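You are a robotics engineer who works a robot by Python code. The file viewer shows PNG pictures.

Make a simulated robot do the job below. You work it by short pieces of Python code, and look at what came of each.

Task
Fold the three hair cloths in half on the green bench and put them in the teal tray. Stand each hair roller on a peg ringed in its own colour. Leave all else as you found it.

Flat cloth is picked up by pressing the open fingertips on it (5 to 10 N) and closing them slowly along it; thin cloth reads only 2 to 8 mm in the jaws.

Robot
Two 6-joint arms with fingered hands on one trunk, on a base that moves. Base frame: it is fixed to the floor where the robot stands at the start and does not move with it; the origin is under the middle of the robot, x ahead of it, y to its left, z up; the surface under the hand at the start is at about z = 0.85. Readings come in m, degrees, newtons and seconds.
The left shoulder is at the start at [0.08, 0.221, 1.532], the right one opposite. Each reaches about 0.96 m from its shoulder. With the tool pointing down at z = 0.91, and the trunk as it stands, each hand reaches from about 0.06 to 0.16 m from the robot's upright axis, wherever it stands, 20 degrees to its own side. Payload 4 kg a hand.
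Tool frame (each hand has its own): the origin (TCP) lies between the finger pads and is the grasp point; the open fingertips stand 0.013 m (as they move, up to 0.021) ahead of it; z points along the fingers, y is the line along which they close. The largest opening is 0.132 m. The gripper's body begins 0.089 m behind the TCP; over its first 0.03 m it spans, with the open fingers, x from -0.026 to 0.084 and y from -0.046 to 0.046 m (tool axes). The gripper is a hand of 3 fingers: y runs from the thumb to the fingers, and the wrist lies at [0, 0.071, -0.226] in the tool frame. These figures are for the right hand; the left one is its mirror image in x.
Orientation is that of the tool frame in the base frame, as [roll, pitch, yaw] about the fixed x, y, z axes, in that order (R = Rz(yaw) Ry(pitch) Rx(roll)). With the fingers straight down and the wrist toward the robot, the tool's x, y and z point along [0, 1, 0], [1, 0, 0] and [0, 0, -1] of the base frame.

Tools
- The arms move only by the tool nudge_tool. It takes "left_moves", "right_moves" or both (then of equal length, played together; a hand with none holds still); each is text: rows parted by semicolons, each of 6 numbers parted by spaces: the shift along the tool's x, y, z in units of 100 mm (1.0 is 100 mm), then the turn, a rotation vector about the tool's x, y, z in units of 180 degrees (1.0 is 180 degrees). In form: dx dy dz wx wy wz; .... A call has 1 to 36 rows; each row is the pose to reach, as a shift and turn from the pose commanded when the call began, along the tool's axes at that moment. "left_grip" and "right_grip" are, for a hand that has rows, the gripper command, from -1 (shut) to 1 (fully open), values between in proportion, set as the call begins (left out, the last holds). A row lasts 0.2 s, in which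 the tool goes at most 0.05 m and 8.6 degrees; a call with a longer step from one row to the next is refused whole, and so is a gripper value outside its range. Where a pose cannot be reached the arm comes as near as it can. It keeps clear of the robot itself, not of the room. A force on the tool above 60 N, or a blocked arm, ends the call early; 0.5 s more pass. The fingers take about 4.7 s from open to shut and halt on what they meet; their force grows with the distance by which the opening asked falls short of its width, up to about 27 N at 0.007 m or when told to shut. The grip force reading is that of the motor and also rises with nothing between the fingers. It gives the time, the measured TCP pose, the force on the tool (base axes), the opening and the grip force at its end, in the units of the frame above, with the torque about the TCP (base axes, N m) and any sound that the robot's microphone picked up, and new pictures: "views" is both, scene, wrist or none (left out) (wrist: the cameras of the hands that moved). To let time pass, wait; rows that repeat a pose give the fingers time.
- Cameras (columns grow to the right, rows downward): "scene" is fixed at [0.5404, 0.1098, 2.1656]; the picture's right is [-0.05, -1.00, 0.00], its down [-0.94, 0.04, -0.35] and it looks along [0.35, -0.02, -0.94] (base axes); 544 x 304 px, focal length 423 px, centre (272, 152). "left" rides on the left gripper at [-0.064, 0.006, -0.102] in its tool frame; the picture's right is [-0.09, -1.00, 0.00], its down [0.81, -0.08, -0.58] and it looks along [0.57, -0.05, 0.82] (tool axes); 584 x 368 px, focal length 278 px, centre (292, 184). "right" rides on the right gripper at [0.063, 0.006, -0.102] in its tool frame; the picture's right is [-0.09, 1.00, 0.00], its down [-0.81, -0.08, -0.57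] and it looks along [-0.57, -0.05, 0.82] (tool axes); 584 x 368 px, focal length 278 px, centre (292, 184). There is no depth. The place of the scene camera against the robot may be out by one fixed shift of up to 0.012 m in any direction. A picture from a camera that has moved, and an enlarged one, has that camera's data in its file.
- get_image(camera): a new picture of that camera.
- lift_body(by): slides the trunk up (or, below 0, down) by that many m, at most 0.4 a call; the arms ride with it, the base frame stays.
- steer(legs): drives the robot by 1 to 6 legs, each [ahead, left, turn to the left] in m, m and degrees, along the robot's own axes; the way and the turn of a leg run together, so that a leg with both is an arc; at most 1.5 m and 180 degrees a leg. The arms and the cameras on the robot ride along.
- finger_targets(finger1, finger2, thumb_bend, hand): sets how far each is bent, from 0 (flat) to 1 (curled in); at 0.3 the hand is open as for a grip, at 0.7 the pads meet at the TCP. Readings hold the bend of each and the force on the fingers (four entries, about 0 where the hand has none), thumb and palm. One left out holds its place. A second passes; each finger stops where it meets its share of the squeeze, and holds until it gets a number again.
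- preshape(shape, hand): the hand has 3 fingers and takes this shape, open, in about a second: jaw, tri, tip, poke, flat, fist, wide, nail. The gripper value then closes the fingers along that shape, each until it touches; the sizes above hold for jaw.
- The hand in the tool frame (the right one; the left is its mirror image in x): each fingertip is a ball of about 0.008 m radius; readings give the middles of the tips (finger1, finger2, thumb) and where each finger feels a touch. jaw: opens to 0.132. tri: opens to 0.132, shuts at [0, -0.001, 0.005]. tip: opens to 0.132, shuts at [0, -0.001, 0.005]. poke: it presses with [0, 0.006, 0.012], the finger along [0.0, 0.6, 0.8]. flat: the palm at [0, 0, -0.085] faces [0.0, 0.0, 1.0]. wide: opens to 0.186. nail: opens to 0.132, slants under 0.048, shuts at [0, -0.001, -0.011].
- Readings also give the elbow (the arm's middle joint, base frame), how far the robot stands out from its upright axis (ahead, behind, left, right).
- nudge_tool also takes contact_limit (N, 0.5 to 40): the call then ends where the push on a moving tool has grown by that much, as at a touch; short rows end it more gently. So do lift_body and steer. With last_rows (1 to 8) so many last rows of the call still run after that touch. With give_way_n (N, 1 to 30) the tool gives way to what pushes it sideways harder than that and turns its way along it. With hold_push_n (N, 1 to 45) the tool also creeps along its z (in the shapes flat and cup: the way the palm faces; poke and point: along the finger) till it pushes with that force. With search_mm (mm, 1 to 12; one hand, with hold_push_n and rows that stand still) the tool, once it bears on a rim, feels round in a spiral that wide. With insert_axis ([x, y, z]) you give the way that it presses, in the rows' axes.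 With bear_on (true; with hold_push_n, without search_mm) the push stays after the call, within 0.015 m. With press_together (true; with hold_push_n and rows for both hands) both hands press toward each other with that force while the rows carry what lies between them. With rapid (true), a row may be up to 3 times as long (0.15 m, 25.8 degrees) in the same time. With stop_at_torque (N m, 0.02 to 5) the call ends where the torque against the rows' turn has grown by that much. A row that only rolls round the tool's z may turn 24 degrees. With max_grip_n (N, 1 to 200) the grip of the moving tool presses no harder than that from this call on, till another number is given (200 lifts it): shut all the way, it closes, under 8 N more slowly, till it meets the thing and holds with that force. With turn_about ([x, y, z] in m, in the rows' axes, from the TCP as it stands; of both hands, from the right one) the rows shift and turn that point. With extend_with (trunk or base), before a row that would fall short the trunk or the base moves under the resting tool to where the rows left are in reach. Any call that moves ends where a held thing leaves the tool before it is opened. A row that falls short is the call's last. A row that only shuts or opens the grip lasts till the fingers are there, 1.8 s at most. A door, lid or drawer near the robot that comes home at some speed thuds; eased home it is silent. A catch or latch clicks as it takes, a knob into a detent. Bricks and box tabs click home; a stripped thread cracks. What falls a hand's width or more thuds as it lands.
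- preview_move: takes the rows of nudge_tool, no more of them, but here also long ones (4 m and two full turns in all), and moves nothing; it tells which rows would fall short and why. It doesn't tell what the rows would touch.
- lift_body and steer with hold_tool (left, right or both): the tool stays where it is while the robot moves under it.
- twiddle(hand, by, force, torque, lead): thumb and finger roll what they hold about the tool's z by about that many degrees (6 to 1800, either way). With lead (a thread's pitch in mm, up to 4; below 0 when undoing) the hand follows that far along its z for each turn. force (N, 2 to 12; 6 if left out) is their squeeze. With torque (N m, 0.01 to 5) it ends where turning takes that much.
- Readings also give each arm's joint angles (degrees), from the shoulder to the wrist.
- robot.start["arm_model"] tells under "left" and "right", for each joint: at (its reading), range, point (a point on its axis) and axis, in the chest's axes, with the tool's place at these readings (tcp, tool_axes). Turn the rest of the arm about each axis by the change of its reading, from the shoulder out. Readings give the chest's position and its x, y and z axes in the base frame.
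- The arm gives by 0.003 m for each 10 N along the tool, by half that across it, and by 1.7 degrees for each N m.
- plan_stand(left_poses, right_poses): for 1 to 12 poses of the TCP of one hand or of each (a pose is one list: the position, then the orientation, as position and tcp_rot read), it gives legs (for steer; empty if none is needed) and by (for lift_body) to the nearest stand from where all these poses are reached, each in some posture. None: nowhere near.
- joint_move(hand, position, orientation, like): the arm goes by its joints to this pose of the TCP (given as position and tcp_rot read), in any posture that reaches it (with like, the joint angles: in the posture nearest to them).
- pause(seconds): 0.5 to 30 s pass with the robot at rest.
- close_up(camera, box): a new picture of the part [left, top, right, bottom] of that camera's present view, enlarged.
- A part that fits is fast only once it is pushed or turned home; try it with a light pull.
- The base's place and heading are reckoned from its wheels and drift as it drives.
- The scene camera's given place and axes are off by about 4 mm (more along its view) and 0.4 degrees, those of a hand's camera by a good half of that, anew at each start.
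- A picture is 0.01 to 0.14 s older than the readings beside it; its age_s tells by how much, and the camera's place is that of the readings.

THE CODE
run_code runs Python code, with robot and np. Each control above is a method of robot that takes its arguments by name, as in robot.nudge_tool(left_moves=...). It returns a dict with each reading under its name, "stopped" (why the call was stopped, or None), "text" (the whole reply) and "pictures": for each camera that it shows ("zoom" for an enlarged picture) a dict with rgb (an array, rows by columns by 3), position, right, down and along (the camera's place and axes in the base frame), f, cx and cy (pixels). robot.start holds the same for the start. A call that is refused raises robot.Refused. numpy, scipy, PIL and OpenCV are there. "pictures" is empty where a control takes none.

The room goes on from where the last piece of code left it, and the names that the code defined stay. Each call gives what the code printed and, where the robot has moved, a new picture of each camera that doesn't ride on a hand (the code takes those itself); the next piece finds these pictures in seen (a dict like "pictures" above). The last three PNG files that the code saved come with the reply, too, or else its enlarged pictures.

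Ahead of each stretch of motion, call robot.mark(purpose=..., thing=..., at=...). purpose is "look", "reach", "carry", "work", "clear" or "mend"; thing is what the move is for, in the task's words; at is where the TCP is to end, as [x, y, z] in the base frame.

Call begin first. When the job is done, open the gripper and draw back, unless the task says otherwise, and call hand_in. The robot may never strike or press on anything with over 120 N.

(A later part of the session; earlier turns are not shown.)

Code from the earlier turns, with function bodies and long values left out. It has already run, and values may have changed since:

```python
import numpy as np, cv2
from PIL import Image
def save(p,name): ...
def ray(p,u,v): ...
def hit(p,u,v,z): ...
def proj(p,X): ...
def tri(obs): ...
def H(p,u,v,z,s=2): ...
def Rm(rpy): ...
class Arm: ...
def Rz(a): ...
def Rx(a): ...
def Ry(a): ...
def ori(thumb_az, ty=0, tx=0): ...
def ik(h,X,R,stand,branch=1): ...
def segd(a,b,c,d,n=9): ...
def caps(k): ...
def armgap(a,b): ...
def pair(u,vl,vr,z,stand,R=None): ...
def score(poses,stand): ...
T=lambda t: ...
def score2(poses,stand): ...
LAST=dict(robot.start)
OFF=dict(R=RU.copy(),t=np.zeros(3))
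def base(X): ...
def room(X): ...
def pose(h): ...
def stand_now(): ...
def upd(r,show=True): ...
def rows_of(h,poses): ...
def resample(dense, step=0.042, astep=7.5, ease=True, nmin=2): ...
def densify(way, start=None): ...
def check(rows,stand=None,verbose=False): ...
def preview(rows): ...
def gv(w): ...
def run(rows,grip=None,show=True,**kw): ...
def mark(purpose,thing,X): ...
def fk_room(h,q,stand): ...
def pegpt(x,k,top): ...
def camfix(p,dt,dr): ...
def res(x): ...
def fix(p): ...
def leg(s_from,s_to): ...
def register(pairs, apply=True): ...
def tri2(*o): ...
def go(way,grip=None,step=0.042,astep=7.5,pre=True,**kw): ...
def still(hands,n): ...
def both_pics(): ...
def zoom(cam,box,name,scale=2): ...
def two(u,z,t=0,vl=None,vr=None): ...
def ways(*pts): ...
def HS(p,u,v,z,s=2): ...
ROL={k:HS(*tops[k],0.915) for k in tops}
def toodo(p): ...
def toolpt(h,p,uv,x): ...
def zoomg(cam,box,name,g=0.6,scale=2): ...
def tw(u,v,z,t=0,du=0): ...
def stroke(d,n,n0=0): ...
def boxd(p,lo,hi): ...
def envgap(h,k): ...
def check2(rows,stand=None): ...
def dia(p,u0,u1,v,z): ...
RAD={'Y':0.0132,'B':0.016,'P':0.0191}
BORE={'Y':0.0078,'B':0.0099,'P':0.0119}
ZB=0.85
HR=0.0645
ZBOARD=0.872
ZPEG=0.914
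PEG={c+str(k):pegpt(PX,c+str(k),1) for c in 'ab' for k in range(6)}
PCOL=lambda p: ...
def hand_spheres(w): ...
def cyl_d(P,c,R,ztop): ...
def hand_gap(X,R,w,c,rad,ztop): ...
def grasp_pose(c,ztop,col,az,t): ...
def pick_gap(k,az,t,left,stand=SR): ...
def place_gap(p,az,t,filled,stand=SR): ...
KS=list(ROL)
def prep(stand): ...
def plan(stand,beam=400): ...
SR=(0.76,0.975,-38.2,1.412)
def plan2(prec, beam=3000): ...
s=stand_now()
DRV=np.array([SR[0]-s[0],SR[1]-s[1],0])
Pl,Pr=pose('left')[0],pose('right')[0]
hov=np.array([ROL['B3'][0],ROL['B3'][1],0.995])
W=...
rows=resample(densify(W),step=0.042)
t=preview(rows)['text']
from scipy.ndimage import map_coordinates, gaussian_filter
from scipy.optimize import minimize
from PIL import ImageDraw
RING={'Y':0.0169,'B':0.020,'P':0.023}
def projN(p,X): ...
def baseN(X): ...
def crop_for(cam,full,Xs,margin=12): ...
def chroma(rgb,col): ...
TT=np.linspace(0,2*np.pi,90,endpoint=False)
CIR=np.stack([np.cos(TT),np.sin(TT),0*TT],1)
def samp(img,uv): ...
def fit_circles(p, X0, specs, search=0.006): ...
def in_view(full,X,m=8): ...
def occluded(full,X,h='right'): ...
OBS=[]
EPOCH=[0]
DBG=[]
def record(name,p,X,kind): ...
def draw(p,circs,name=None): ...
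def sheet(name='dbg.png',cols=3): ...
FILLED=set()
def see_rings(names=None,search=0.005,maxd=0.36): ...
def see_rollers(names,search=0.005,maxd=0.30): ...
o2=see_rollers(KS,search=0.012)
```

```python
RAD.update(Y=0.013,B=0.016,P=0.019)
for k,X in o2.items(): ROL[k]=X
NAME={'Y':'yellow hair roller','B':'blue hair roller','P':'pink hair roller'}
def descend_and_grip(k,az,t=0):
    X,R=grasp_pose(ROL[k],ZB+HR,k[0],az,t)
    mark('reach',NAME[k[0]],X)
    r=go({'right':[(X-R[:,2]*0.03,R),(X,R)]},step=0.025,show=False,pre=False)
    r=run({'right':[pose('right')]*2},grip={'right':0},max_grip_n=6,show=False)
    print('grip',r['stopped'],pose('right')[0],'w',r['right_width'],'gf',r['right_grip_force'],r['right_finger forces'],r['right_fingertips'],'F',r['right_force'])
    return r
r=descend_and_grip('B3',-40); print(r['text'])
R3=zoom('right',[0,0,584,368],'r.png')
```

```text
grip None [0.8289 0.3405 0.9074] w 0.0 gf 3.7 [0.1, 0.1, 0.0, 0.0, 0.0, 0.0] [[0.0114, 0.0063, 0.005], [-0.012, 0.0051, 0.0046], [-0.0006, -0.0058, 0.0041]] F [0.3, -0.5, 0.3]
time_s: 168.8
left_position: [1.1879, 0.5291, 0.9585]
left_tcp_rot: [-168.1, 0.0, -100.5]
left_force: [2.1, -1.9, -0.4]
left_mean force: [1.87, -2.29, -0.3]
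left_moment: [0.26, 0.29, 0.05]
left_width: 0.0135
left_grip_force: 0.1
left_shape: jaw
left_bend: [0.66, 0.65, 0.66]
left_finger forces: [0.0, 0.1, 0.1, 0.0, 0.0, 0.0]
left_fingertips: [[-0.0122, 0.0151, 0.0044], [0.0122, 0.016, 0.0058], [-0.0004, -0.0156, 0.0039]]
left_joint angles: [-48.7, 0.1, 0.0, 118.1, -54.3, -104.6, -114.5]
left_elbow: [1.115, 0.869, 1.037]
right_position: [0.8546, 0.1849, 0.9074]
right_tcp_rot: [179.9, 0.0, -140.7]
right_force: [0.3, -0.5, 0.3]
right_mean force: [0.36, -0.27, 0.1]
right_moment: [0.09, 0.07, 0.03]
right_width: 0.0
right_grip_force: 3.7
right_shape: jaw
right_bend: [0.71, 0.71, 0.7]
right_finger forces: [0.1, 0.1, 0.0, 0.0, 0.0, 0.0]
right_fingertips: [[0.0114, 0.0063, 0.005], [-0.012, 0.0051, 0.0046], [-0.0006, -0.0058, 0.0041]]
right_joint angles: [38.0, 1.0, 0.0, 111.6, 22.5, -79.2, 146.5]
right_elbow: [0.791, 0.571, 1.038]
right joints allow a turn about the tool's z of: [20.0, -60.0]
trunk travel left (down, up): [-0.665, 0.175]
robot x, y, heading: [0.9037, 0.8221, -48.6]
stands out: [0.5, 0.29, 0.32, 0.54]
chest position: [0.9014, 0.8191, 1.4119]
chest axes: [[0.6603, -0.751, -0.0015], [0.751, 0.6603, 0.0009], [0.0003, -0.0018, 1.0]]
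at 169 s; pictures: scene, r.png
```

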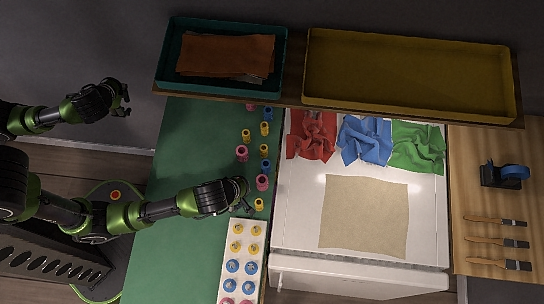

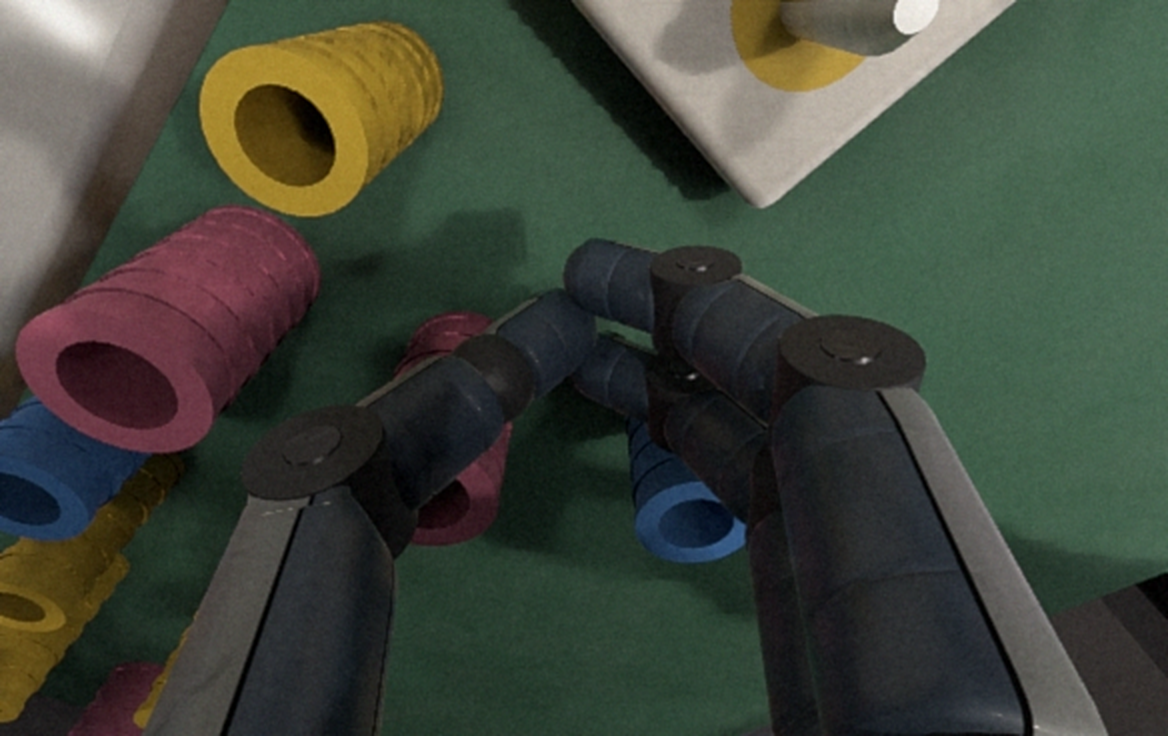

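```python
old=ROL['B3'].copy()
ROL['B3']=H(R3,693,522,ZB+HR); print(old,ROL['B3'],'in tool',pose('right')[1].T@(ROL['B3']-pose('right')[0]),'old in tool',pose('right')[1].T@(old-pose('right')[0]))
EPOCH[0]=1
o3=see_rollers(['Y4','P2','B2','P3'],search=0.008); sheet()
P=np.array(LAST['right_position']);R=Rm(LAST['right_tcp_rot'])
zz=robot.close_up(camera='right',box=[220,100,400,213])['pictures']['zoom']
im=Image.fromarray(np.asarray(zz['rgb']).astype('uint8')).resize((1168,736)); dr=ImageDraw.Draw(im)
for t in LAST['right_fingertips']:
    X=P+R@t; c=proj(zz,X)*2; rr=0.008*zz['f']*2/((X-zz['position'])@zz['along']); dr.ellipse([c[0]-rr,c[1]-rr,c[0]+rr,c[1]+rr],outline=(0,255,0))
im.save('z1.png'); zs_=zoom('scene',[190,160,300,222],'z2.png')
```

```text
[0.827  0.3414 0.9145] [0.8451 0.3981 0.9145] in tool [-0.0545  0.0246 -0.0071] old in tool [ 0.0005  0.002  -0.0071]
roller Y4 [-0.4  0.2] 0.92
roller P2 [-1.   0.1] 0.86
at 169 s; pictures: dbg.png, z1.png, z2.png
```

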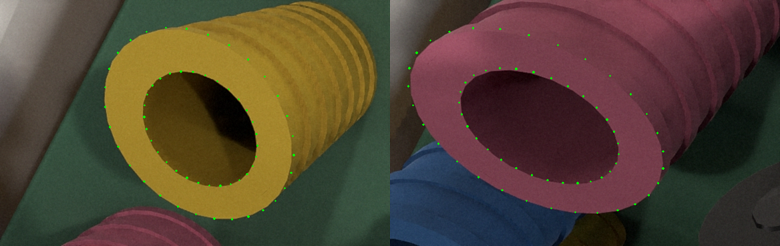

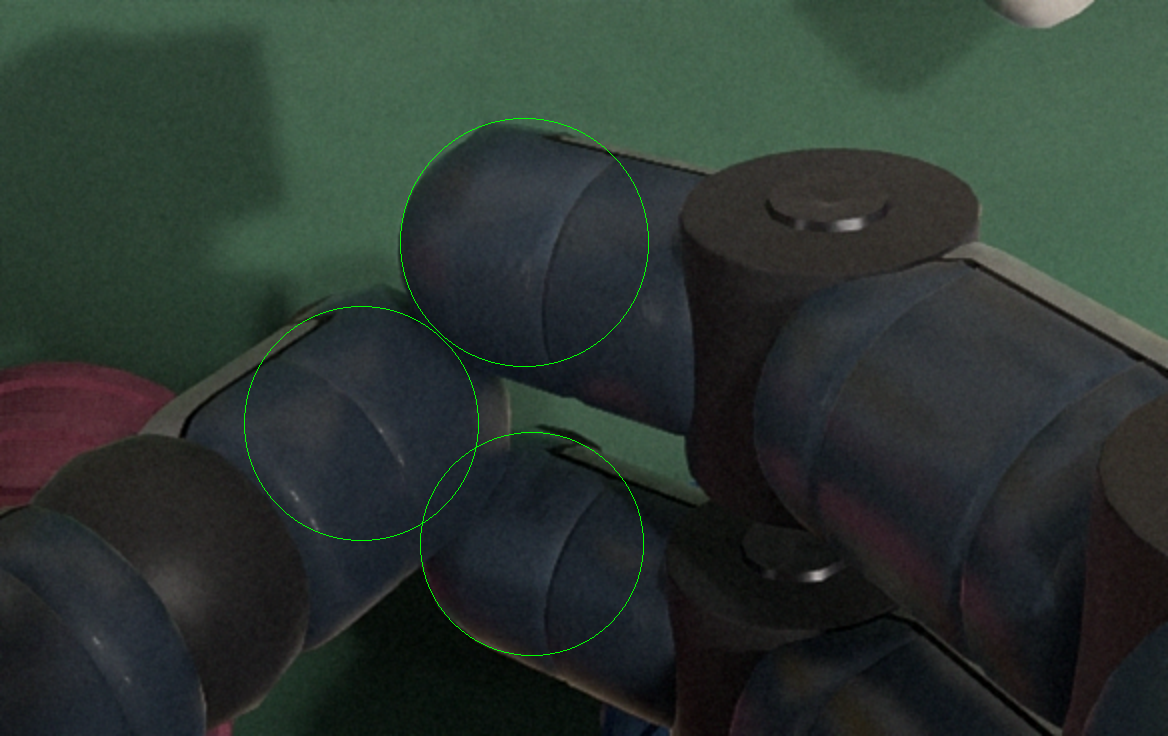

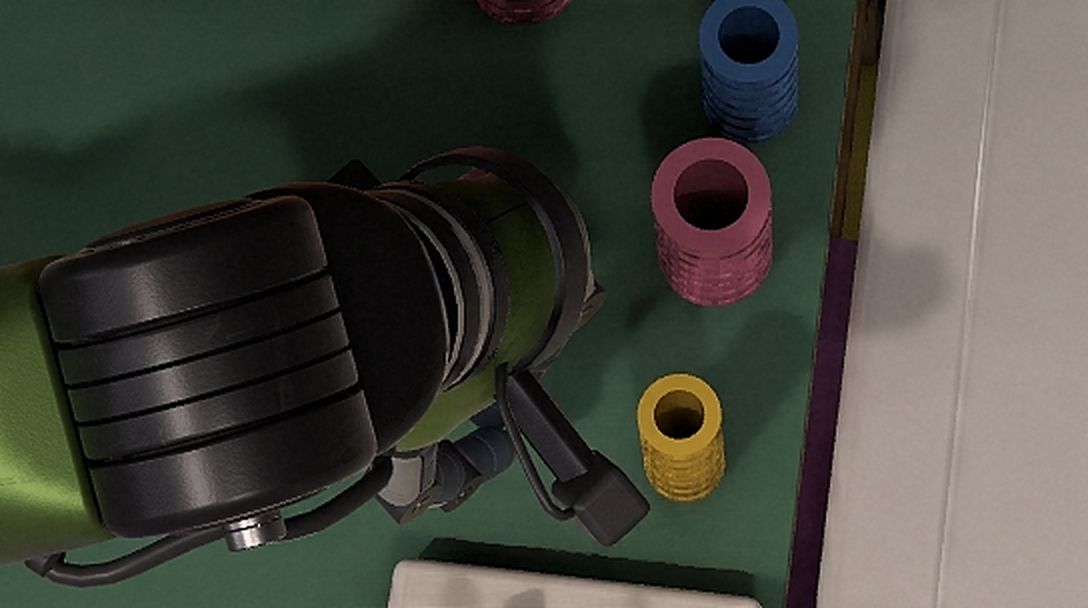

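```python
R=ori(-40); P0_=pose('right')[0]
X,_=grasp_pose(ROL['B3'],ZB+HR,'B',-40,0)
mark('mend',NAME['B'],X)
r=go({'right':[(P0_+[0,0,0.03],R),((P0_+X)/2+[0,0,0.048],R),(X+[0,0,0.04],R)]},grip={'right':0.044},step=0.016,max_grip_n=200)
o=see_rollers(['B3','P3','Y4','P2'],search=0.008); sheet()
R3=zoom('right',[0,0,584,368],'r.png')
```

```text
rows 8 limit margin 19.0 gap 0.177 reach 0.463 max dq 3
t 170.8 stopped: None stand [  0.759   0.976 -37.905   1.412]
  left [1.0926 0.7408 0.9585] F [1.7, -2.3, -0.1] w 0.0135 gf 0.0 ff [0.0, 0.0, 0.0, 0.1, 0.1, 0.1]
  right [0.8462 0.3975 0.9473] F [-0.6, 0.0, 0.5] w 0.0438 gf 0.1 ff [0.1, 0.1, 0.0, 0.1, 0.0, 0.0]
roller B3 [0.1 2.2] 0.58
roller P3 [-0.7  0.3] 0.92
at 171 s; pictures: scene, dbg.png, r.png
```

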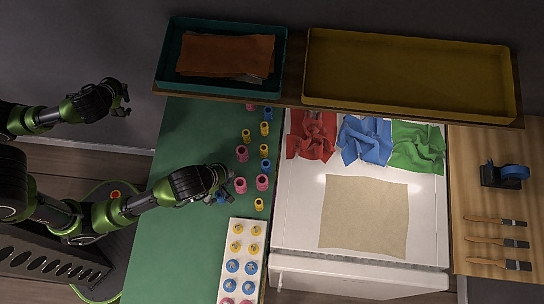

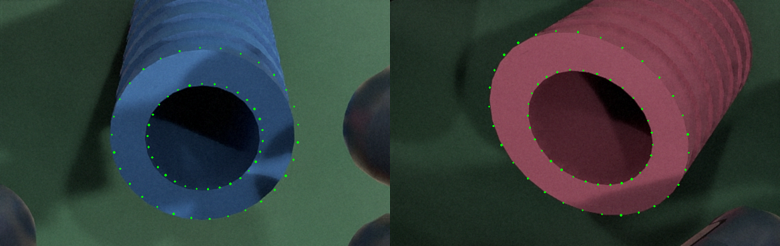

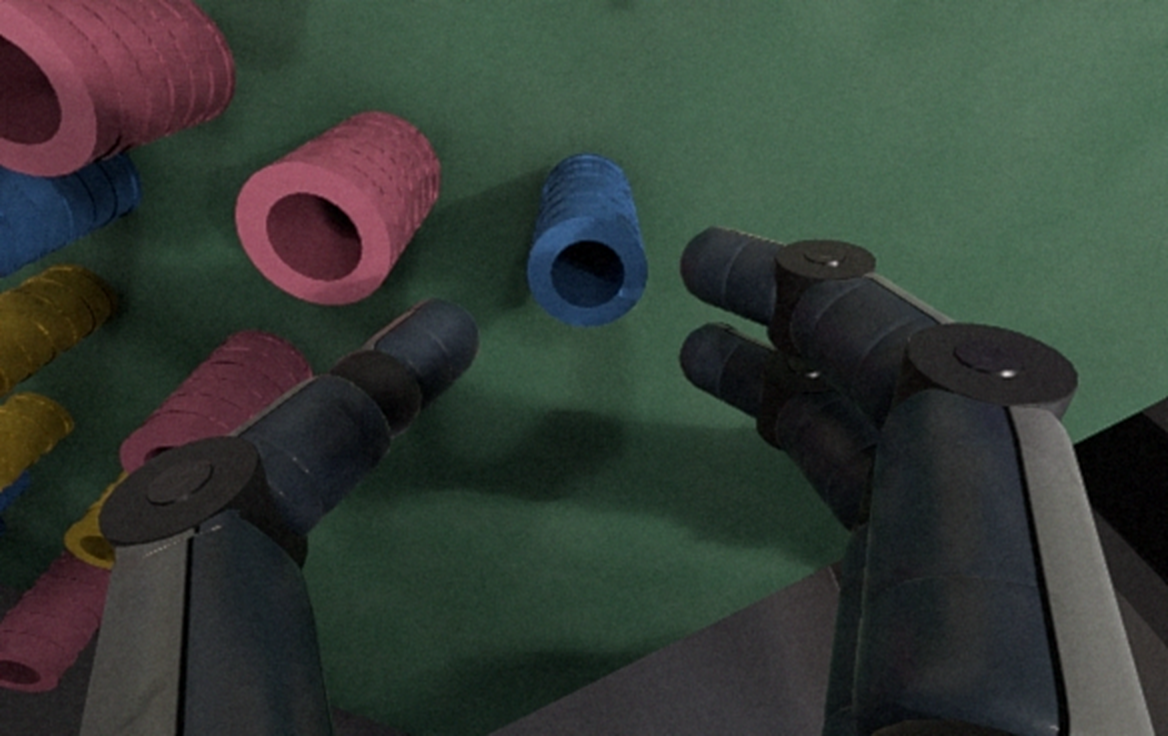

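```python
ROL['B3']=o['B3']; ROL['P3']=o['P3']; RAD.update(Y=0.0128,B=0.0157,P=0.0187)
X,R=grasp_pose(ROL['B3'],ZB+HR,'B',-40,0)
mark('reach',NAME['B'],X)
r=go({'right':[(X+[0,0,0.02],R),(X,R)]},step=0.02,show=False,pre=False)
def fshow(r): print(r['time_s'],r['stopped'],pose('right')[0],'w',r['right_width'],'gf',r['right_grip_force'],r['right_finger forces'],r['right_fingertips'],r['right_bend'],'F',r['right_force'])
fshow(r)
r=run({'right':[pose('right')]},grip={'right':0.0255},show=False); fshow(r)
print(r['text'][-900:])
R3=zoom('right',[146,60,438,244],'r.png')
```

```text
172.0 None [0.8466 0.3989 0.9081] w 0.0438 gf 0.1 [0.0, 0.1, 0.0, 0.1, 0.0, 0.1] [[0.0119, 0.0309, 0.0047], [-0.0116, 0.0295, 0.0059], [0.0006, -0.0315, 0.0038]] [0.57, 0.57, 0.56] F [-0.1, 0.2, 0.5]
173.6 None [0.8466 0.3989 0.9083] w 0.0255 gf 4.2 [2.9, 4.2, 0.0, 0.0, 6.8, 0.1] [[0.0123, 0.0187, 0.0051], [-0.0119, 0.0197, 0.0045], [0.0, -0.0211, 0.0029]] [0.63, 0.63, 0.62] F [0.2, 0.3, 1.1]
39, 0.9083]
right_tcp_rot: [179.9, 0.0, -140.7]
right_force: [0.2, 0.3, 1.1]
right_mean force: [-0.1, 0.23, 0.43]
right_moment: [-0.04, 0.05, 0.04]
right_width: 0.0255
right_grip_force: 4.2
right_shape: jaw
right_bend: [0.63, 0.63, 0.62]
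right_finger forces: [2.9, 4.2, 0.0, 0.0, 6.8, 0.1]
right_fingertips: [[0.0123, 0.0187, 0.0051], [-0.0119, 0.0197, 0.0045], [0.0, -0.0211, 0.0029]]
right_touch: [[0.0072, 0.0137, 0.0049], [-0.0086, 0.0139, 0.0047], [0.0015, -0.0138, 0.0037]]
right_joint angles: [32.4, -6.5, 0.0, 119.7, 19.3, -77.9, 151.6]
right_elbow: [0.787, 0.621, 1.035]
right joints allow a turn about the tool's z of: [10.0, -60.0]
trunk travel left (down, up): [-0.665, 0.175]
robot x, y, heading: [0.9037, 0.8221, -48.6]
stands out: [0.49, 0.29, 0.32, 0.49]
chest position: [0.9015, 0.8195, 1.4119]
chest axes: [[0.6603, -0.751, -0.0014], [0.751, 0.6603, 0.0008], [0.0003, -0.0015, 1.0]]
at 174 s; pictures: scene, r.png
```

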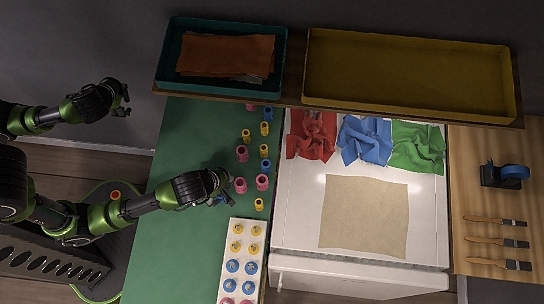

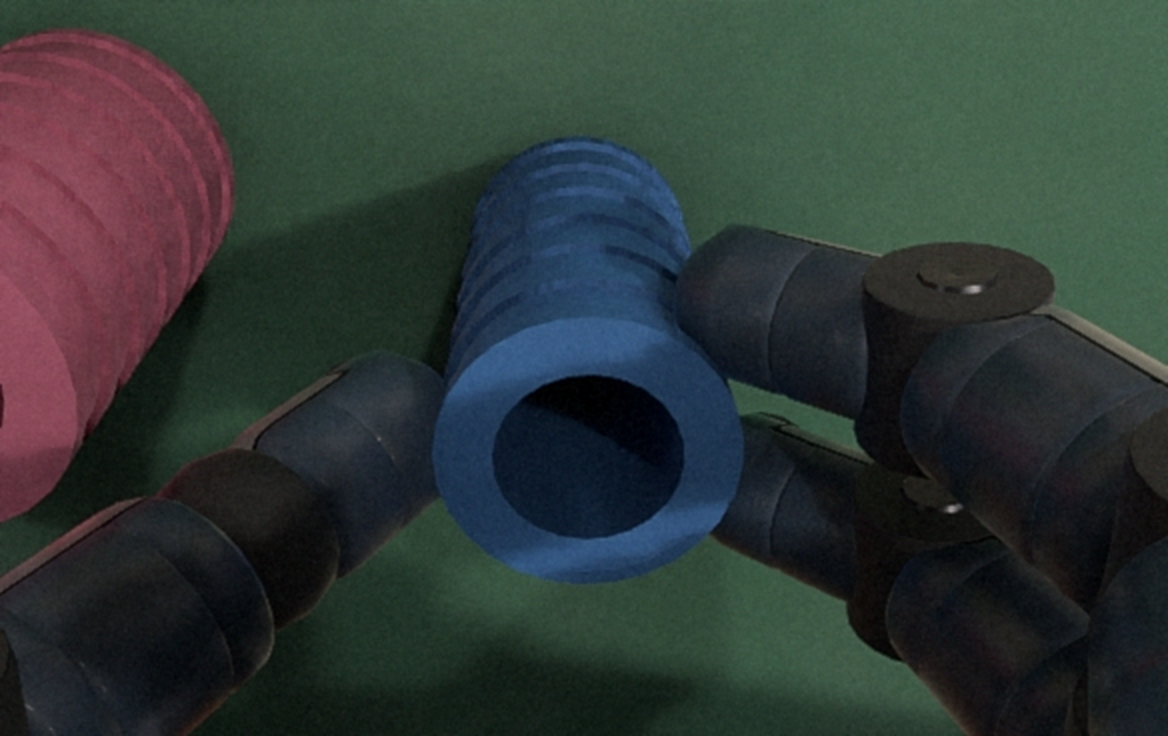

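```python
def held(col,guess=None,name='held'):
    # pose of the held roller: top and bottom centre in the tool frame
    P,R=pose('right'); full=robot.get_image(camera='right')['pictures']['right']
    if guess is None:
        top=np.array([0,0.001,-0.0065]); guess=(top,top+[0,0,HR])
    top,bot=guess
    p=crop_for('right',full,np.r_[(top+CIR*RAD[col])@R.T+P,(bot+CIR*RAD[col])@R.T+P],margin=14)
    lum=gaussian_filter(np.log(np.asarray(p['rgb']).astype(float).sum(2)+20),1.2); ch=gaussian_filter(chroma(p['rgb'],col),1.2)
    cam=R.T@(room(p['position'])-P)
    def geo(x):
        t=top+x[:3]*1e-3; a=(bot+np.r_[x[3:5],0]*1e-3+[0,0,x[2]*1e-3])-t; a/=np.linalg.norm(a); b=t+a*HR
        e1=cam-b; e1-=a*(e1@a); e1/=np.linalg.norm(e1); e2=np.cross(a,e1)
        return t,b,np.outer(np.cos(TT),e1)+np.outer(np.sin(TT),e2)
    pr=lambda X: projN(p,baseN(X@R.T+P))
    front=np.cos(TT)>0.35; back=np.cos(TT)<-0.45
    def parts(x,e):
        t,b,C=geo(x); f=lambda img,c,r,sel,cap,sg: np.nan_to_num(np.tanh(sg*(samp(img,pr(c+C[sel]*(r-e)))-samp(img,pr(c+C[sel]*(r+e))))/cap)).mean()
        return f(lum,t,BORE[col],slice(None),0.3,-1),f(ch,t,RAD[col],back,0.12,1),f(lum,t,RAD[col],front,0.2,1),f(ch,b,RAD[col],front,0.12,1)
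    x=np.zeros(5)
    g=np.arange(-5,5.1,1); x[:2]=max(((sum(parts(np.r_[a,b,0,a,b],0.001)[:3]),a,b) for a in g for b in g))[1:]
    g=np.arange(-10,10.1,1); x[3:5]=max(((parts(np.r_[x[:3],a,b],0.001)[3],a,b) for a in g for b in g))[1:]
    for e in (0.0008,0.0004):
        x=minimize(lambda x:-np.dot(parts(x,e),[2,1,0.5,1.5])+0.01*x[2]**2,x,method='Nelder-Mead',options=dict(xatol=0.02,fatol=1e-4,initial_simplex=np.r_[[x],x+np.eye(5)*0.5])).x
    t,b,C=geo(x); im=Image.fromarray(np.asarray(p['rgb']).astype('uint8')); dr=ImageDraw.Draw(im)
    for c,r_,sel in ((t,BORE[col],slice(None)),(t,RAD[col],slice(None)),(b,RAD[col],front)):
        for u,v in pr(c+C[sel]*r_)[::2]: dr.ellipse([u-1,v-1,u+1,v+1],fill=(0,255,0))
    DBG.append(im); print(name,'top',(t*1e3).round(1),'bottom',(b*1e3).round(1),'tilt',np.degrees((b-t)[:2]/HR).round(1),np.round(parts(x,0.0006),2))
    return t,b
BORE.update(Y=0.0077,B=0.0097,P=0.0117)
hd0=held('B')
def carry(p,az,t=0,hd=None,via=None,over=0.012):
    P,R=pose('right'); R2=ori(az,0,t)
    X=np.array([*PEG[p][:2],ZPEG+over])-R2@hd[1]
    return X,R2
X,R2=carry('b3',-45,0,hd0); P,R=pose('right')
mark('carry',NAME['B'],X-[0,0,0.05])
r=go({'right':[(P+[0,0,0.025],R),([P[0]-0.05,P[1],0.985],R),([X[0]+0.04,X[1]+0.025,0.998],R2),(X,R2)]},step=0.04,show=False); fshow(r)
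hd1=held('B',hd0); o1=see_rings(); sheet(); R3=zoom('right',[0,0,584,368],'r.png')
```

```text
held top [ 0.8  1.9 -7. ] bottom [-2.   0.3 57.5] tilt [-2.4 -1.4] [0.99 0.94 0.82 0.9 ]
rows 11 limit margin 13.8 gap 0.182 reach 0.495 max dq 6
176.4 None [0.5848 0.2764 0.9819] w 0.0261 gf 2.8 [0.9, 2.2, 0.0, 0.0, 2.9, 0.1] [[0.0122, 0.0199, 0.0054], [-0.0119, 0.0197, 0.0045], [-0.0007, -0.0222, 0.004]] [0.63, 0.63, 0.62] F [0.6, 0.1, -0.6]
held top [ 0.9  1.8 -6.1] bottom [-2.9 -0.1 58.2] tilt [-3.4 -1.7] [0.98 0.97 0.61 0.62]
ring a0 [-0.6 -0.2] 0.81
ring a1 [-1. -0.] 0.81
ring a2 [-0.6 -5.9] 0.17
ring a4 [-2.1  0.4] 0.7
ring a5 [-2.3  0.6] 0.38
ring b2 [-1.9 -0.5] 0.39
ring b3 [-2.  -0.2] 0.68
ring b4 [-2.2  0.1] 0.6
at 176 s; pictures: scene, dbg.png, r.png
```

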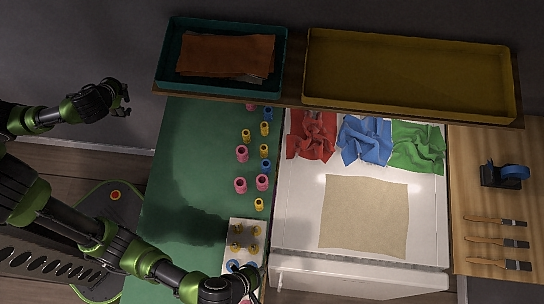

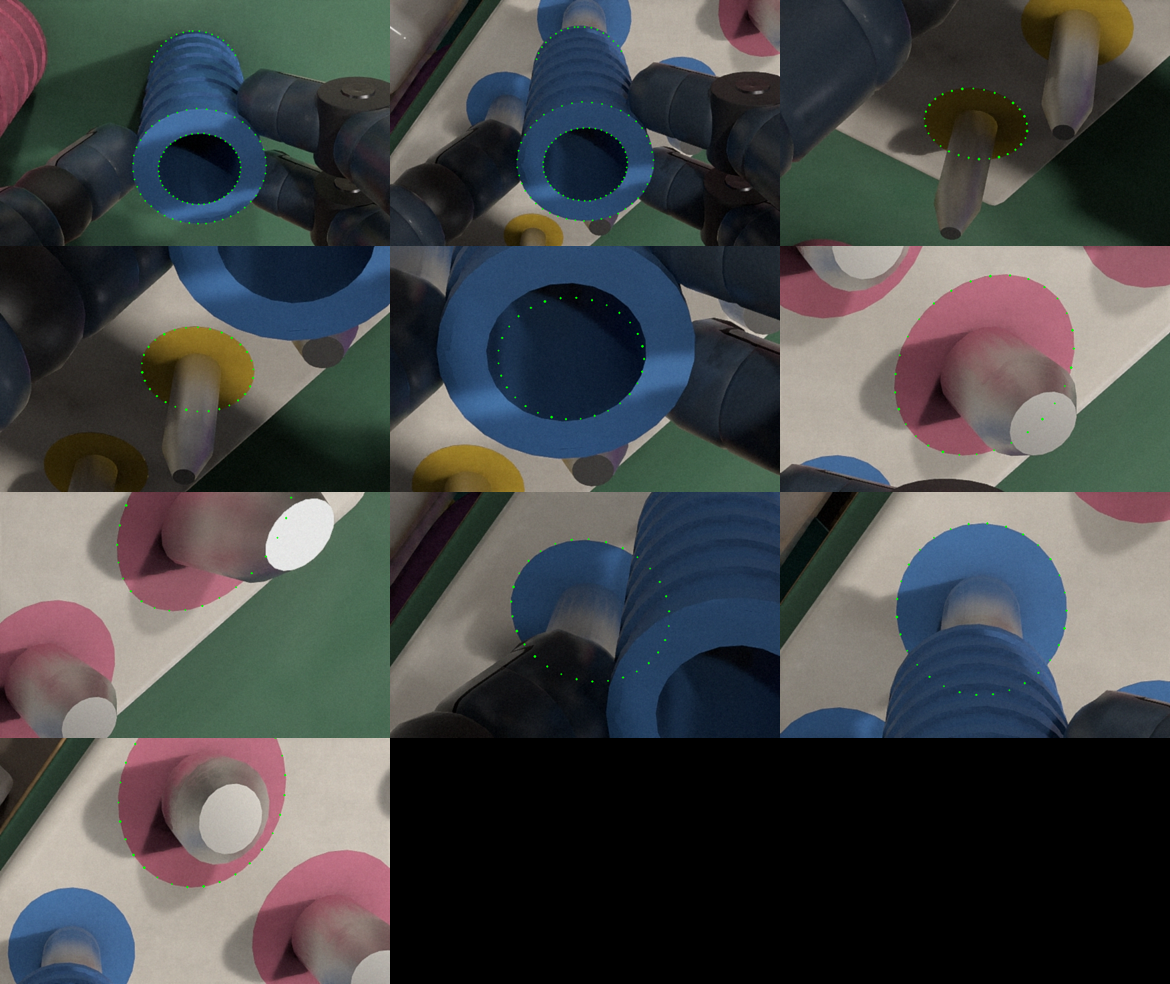

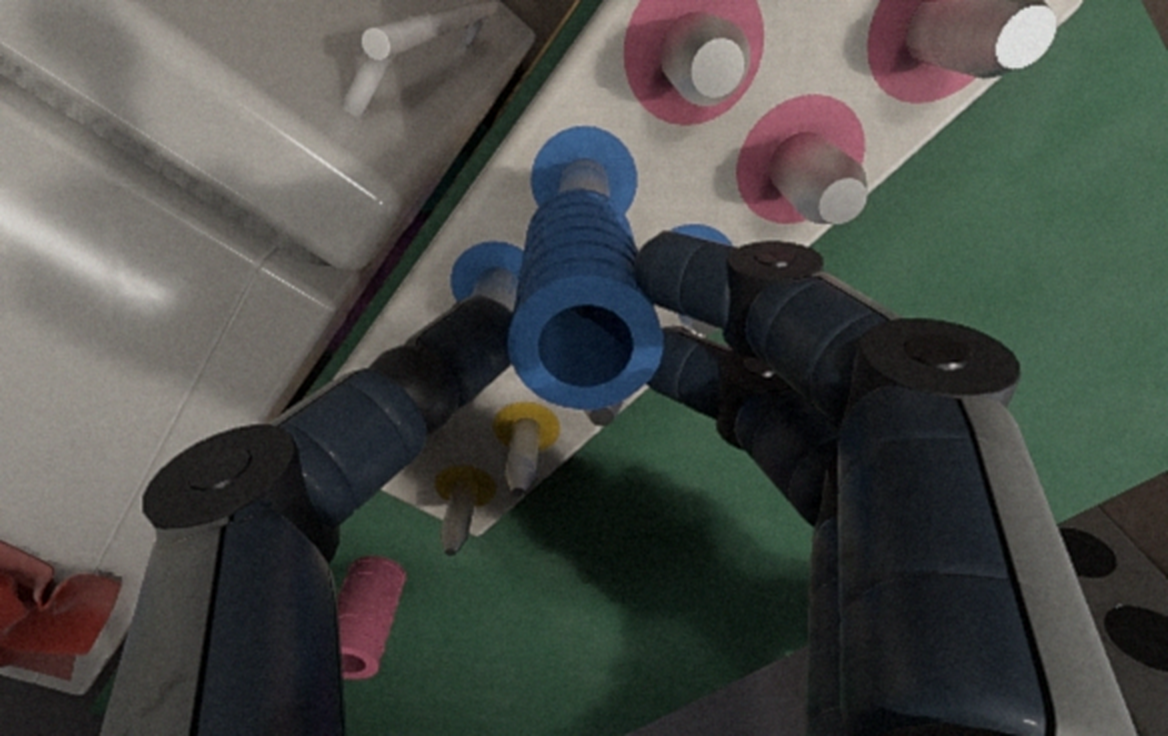

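```python
for k in PEG:
    i=int(k[1]); PEG[k]=PEG[k]+np.array([-0.0007-0.00037*i,0.0,0])
def insert(p,hd,R=None,zend=-0.0005):
    P,R0=pose('right'); R=R0 if R is None else R; t,b=hd
    bb=b+[0.0012,0,0]
    X1=np.array([*PEG[p][:2],ZPEG+0.002])-R@bb
    mid=(bb+t)/2; X2=np.array([*PEG[p][:2],ZBOARD+HR/2+zend])-R@mid
    n=8; L=[(X1,R)]+[(X1+(X2-X1)*(i+1)/n,R) for i in range(n)]
    r=run({'right':L},contact_limit=4,show=False); fshow(r); print('aim',X2)
    return r
r=insert('b3',hd1)
R3=zoom('right',[146,40,438,224],'r.png'); hd2=held('B',hd1); sheet()
```

```text
179.1 None [0.5847 0.2773 0.9303] w 0.0264 gf 2.6 [0.6, 1.4, 0.0, 0.0, 1.6, 0.1] [[0.0119, 0.0207, 0.0053], [-0.0119, 0.0197, 0.0045], [-0.0007, -0.0222, 0.004]] [0.63, 0.63, 0.62] F [0.2, 0.2, 0.6]
aim [0.5852 0.2769 0.9298]
held top [ 2.1  1.3 -8.2] bottom [ 5.  -0.5 56.2] tilt [ 2.6 -1.6] [0.95 0.55 0.55 0.7 ]
at 179 s; pictures: scene, r.png, dbg.png
```

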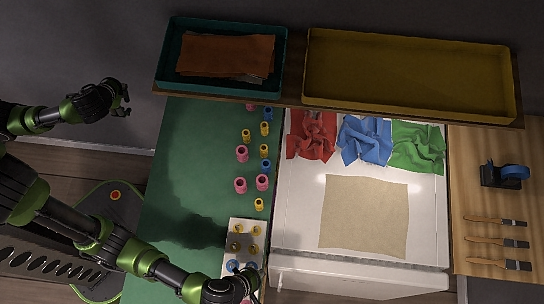

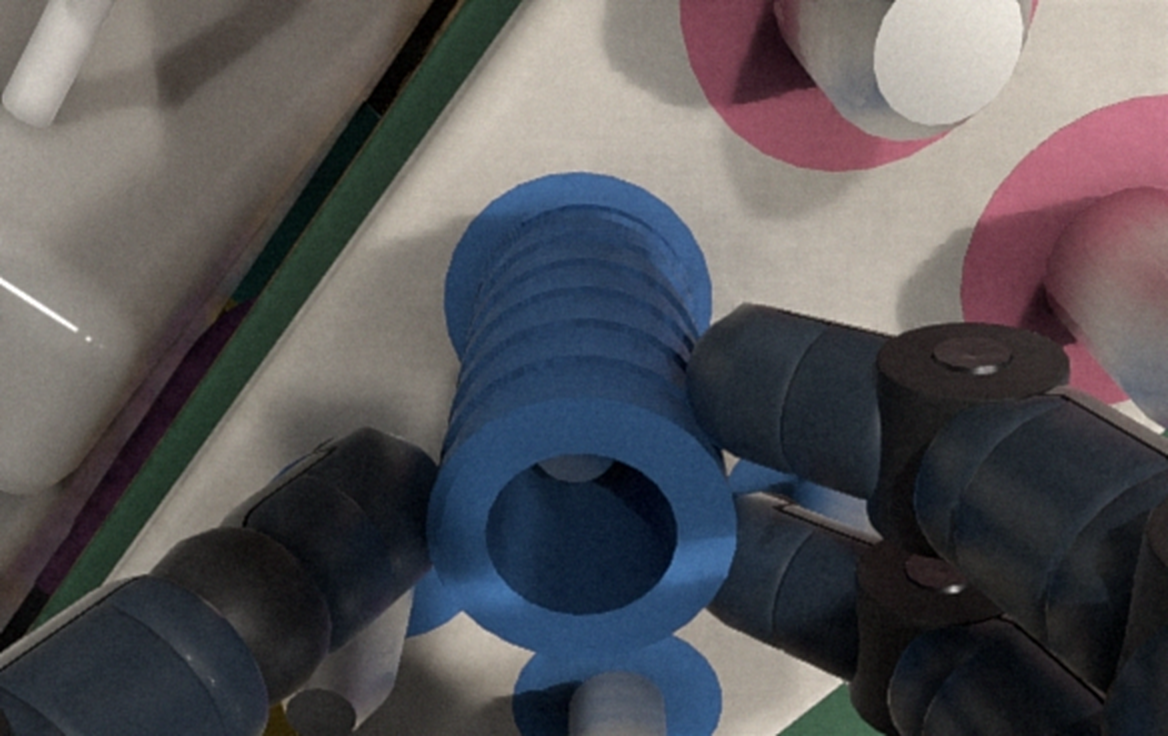

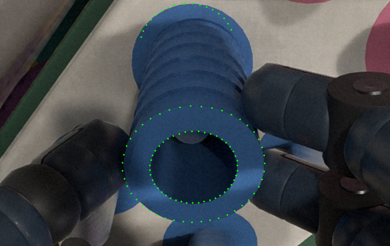

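```python
GW={'Y':0.0188,'B':0.0252,'P':0.0315}
LEFT=set(KS); 
def path_gap(rows,w,skip=(),hd=None,col=None):
    S=hand_spheres(w); g=9;who=None
    obs=[(k,ROL[k],RAD[k[0]],ZB+HR) for k in LEFT if k not in skip]+[(q,PEG[q],RAD[PCOL(q)] if q in FILLED else BORE[PCOL(q)],ZBOARD+HR if q in FILLED else ZPEG) for q in PEG if q not in skip]
    L=[pose('right')]+rows['right']
    for (Pa,Ra),(Pb,Rb) in zip(L[:-1],L[1:]):
      for f in (0.33,0.66,1):
        P=Pa+(Pb-Pa)*f; R=Rb if f>0.5 else Ra
        Q=S[:,:3]@R.T+P; rr=S[:,3]
        if hd is not None:
            E=np.concatenate([hd[0]+(hd[1]-hd[0])*s+CIR[::6]*RAD[col] for s in (0,0.33,0.66,1)]); Q=np.r_[Q,E@R.T+P]; rr=np.r_[rr,np.zeros(len(E))]
        for n,c,r_,z in obs:
            d=(cyl_d(Q,c,r_,z)-rr).min()
            if d<g: g,who=d,n
    return round(float(g),4),who
def safe(rows,w,skip=(),hd=None,col=None,need=0.003):
    g=path_gap(rows,w,skip,hd,col); st_=stand_now()
    ks=[ik('right',P,R,st_) for P,R in rows['right']]
    e=min(envgap('right',k) for k in ks); m=min(k['m'] for k in ks)
    t=robot.preview_move(right_moves=rows_of('right',rows['right']))['text']
    print('  rows',len(ks),'gap',g,'shelf %.3f'%e,'limit %.0f'%m,t.split('\n')[0][:200])
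    if g[0]<need or e<0.006 or not t.startswith('every'): raise RuntimeError('path not clear')
def next_open(k,az,prev=None):
    P,R0=pose('right'); X,R=grasp_pose(ROL[k],ZB+HR,k[0],az,0); w=2*RAD[k[0]]+0.013
    d=X-P; d[2]=0; dn=d/np.linalg.norm(d)
    W={'right':[(P+[0,0,0.025],R0),(np.r_[(P+dn*0.03)[:2],0.975],R0),(np.r_[(X-dn*0.03)[:2],0.965],R),(X+[0,0,0.028],R),(X,R)]}
    rows=resample(densify(W),step=0.04); rows={'right':[pose('right')]*2+rows['right']}
    safe(rows,w,skip=(k,prev))
    mark('reach',NAME[k[0]],X)
    r=run(rows,grip={'right':w},show=False); fshow(r)
    return r
def close_on(k):
    r=run({'right':[pose('right')]},grip={'right':GW[k[0]]},show=False); fshow(r)
    f=r['right_finger forces']; return f[4]>2.5 and min(f[:2])>0.3
FILLED.add('b3'); LEFT.discard('B3')
r=next_open('Y4',-40,'b3')
o=see_rollers(sorted(LEFT)); 
for k,X in o.items(): ROL[k]=X
P,R=pose('right'); off=R.T@(ROL['Y4']-P); print('offset',off)
if abs(off[0])<0.0025 and abs(off[1]-0.0015)<0.004:
    ok=close_on('Y4'); print(ok); hd0=held('Y')
sheet(); zs_=zoom('scene',[190,170,330,304],'z1.png')
```

```text
rows 12 gap (0.0132, 'b4') shelf 0.180 limit 18 every row is in reach
182.6 None [0.8336 0.2763 0.9063] w 0.0381 gf 0.2 [0.0, 0.0, 0.0, 0.0, 0.0, 0.1] [[0.0124, 0.027, 0.0055], [-0.0126, 0.027, 0.0054], [0.0001, -0.0274, 0.0043]] [0.58, 0.58, 0.59] F [-0.4, 0.2, 0.9]
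roller P2 [-0.4 -0. ] 0.55
roller P3 [-1.1 -0.9] 0.41
roller Y4 [-0.2 -0.9] 0.82
offset [ 0.0004  0.0018 -0.0082]
184.2 None [0.8335 0.2762 0.9066] w 0.0201 gf 5.3 [3.1, 3.2, 0.0, 0.0, 6.1, 0.1] [[0.0128, 0.0174, 0.0053], [-0.0128, 0.017, 0.0056], [-0.0005, -0.0162, 0.0027]] [0.65, 0.64, 0.64] F [-0.2, -0.1, 0.9]
True
held top [ 0.4  2.9 -9.1] bottom [-0.3  0.3 55.3] tilt [-0.6 -2.3] [0.97 0.97 0.41 0.94]
at 184 s; pictures: scene, dbg.png, z1.png
```

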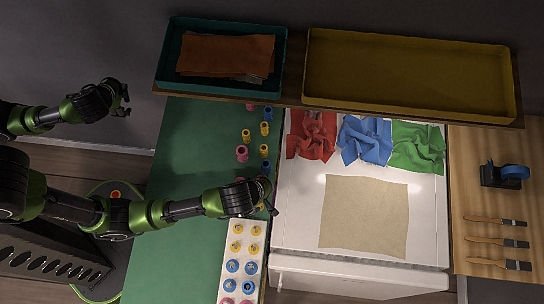

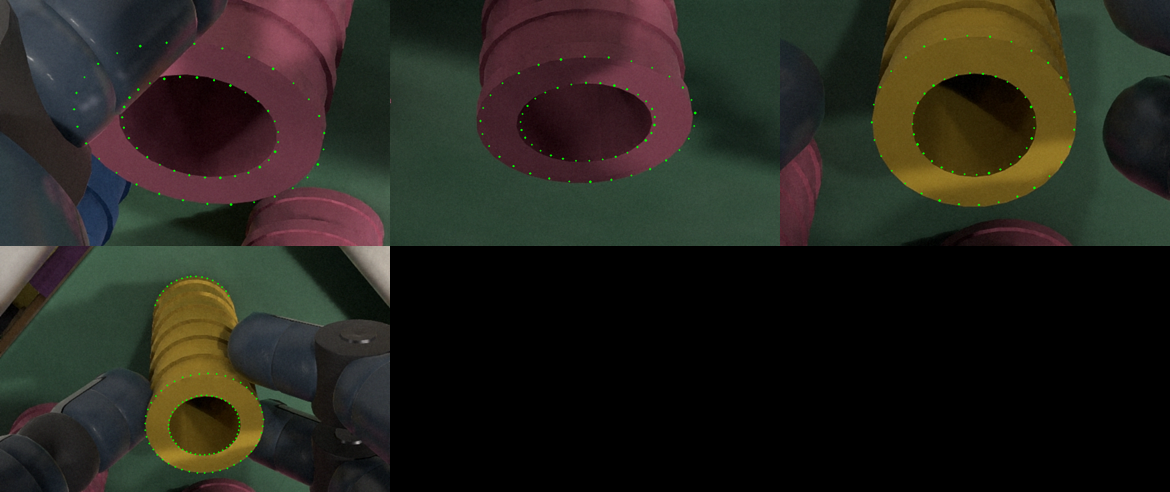

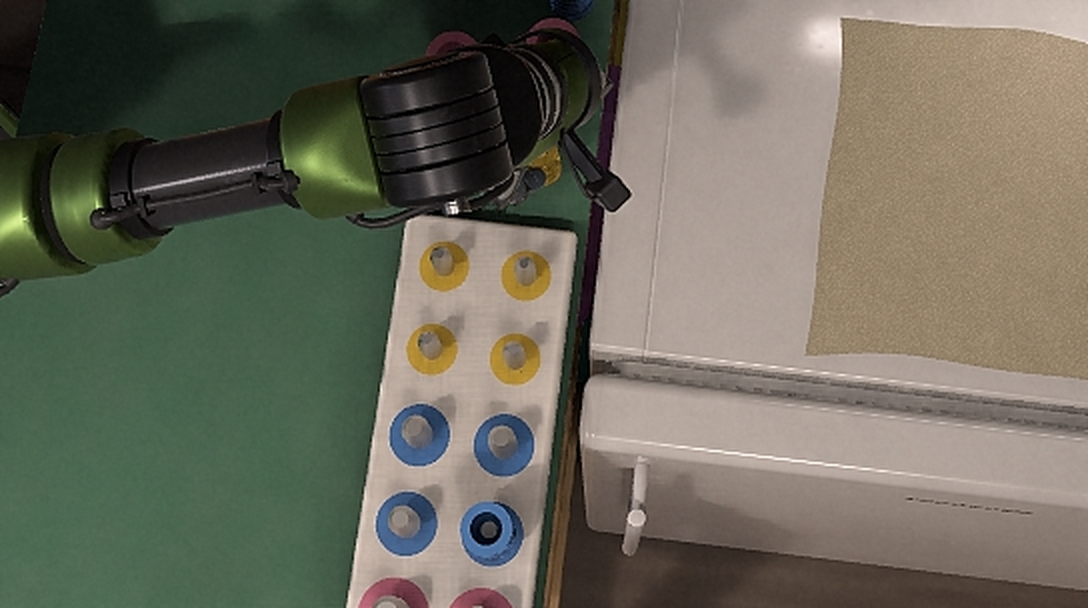

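```python
def to_peg(k,p,az,hd,t=0,pre=None,zc=None):
    P,R=pose('right'); X,R2=carry(p,az,t,hd,over=0.011)
    d=X-P; d[2]=0; L_=np.linalg.norm(d); dn=d/L_
    zbot=(R2@hd[1])[2]
    for zclear in ([zc] if zc else (0.93,0.953)):
        zt_=zclear-zbot
        way=pre if pre is not None else [(P+[0,0,0.03],R),(np.r_[(P+dn*0.006)[:2],zt_-0.012],R),(np.r_[(P+dn*0.04)[:2],zt_+0.004],R)]
        W={'right':list(way)+[(np.r_[(X-dn*0.02)[:2],zt_+0.003],R2),(X,R2)]}
        rows=resample(densify(W),step=0.04)
        if path_gap(rows,2*RAD[k[0]],(k,p),hd,k[0])[0]>0.007: break
    safe(rows,2*RAD[k[0]],(k,p),hd,k[0])
    mark('carry',NAME[k[0]],X-[0,0,0.052])
    r=run(rows,show=False); fshow(r); LEFT.discard(k)
    return r
def look_and_insert(k,p,hd0,R=None):
    hd=held(k[0],hd0); o=see_rings([p]+[q for q in PEG if q!=p and np.linalg.norm(PEG[q]-PEG[p])<0.085],search=0.003)
    if p in o and np.linalg.norm((o[p]-PEG[p])[:2])<0.002: PEG[p][:2]=(PEG[p][:2]+o[p][:2])/2
    if np.linalg.norm(hd[0]-hd0[0])>0.004 or np.linalg.norm((hd[1]-hd0[1])[:2])>0.005 or LAST['right_finger forces'][4]<0.7:
        print('roller moved in the hand'); return None,hd
    r=insert(p,(hd[0],(hd[1]+hd0[1])/2),R)
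    return r,hd
r=to_peg('Y4','b1',-40,hd0)
r,hd1=look_and_insert('Y4','b1',hd0); sheet(); R3=zoom('right',[146,40,438,224],'r.png')
```

```text
rows 7 gap (0.0194, 'b0') shelf 0.171 limit 19 every row is in reach
186.1 None [0.6984 0.2777 0.9802] w 0.0198 gf 4.4 [1.8, 1.9, 0.0, 0.0, 3.4, 0.0] [[0.0128, 0.0174, 0.0053], [-0.0123, 0.018, 0.0044], [0.0002, -0.0181, 0.004]] [0.65, 0.64, 0.64] F [0.4, -0.3, 0.4]
held top [ 0.   2.2 -8.3] bottom [-1.1  0.6 56.2] tilt [-1.  -1.5] [0.95 0.97 0.45 0.69]
ring b1 [-1.2 -0.6] 0.72
ring a0 [-2.4  2. ] 0.2
ring a2 [-0.6  0.2] 0.79
ring b0 [-1.1 -0.7] 0.71
ring b2 [-0.8 -0. ] 0.76
188.7 None [0.698  0.2771 0.9282] w 0.0201 gf 4.9 [1.9, 1.6, 0.0, 0.1, 3.9, 0.0] [[0.0128, 0.0174, 0.0053], [-0.0121, 0.0169, 0.0053], [0.0002, -0.0181, 0.004]] [0.65, 0.64, 0.64] F [0.0, -0.8, 1.3]
aim [0.6985 0.277  0.9275]
at 189 s; pictures: scene, dbg.png, r.png
```

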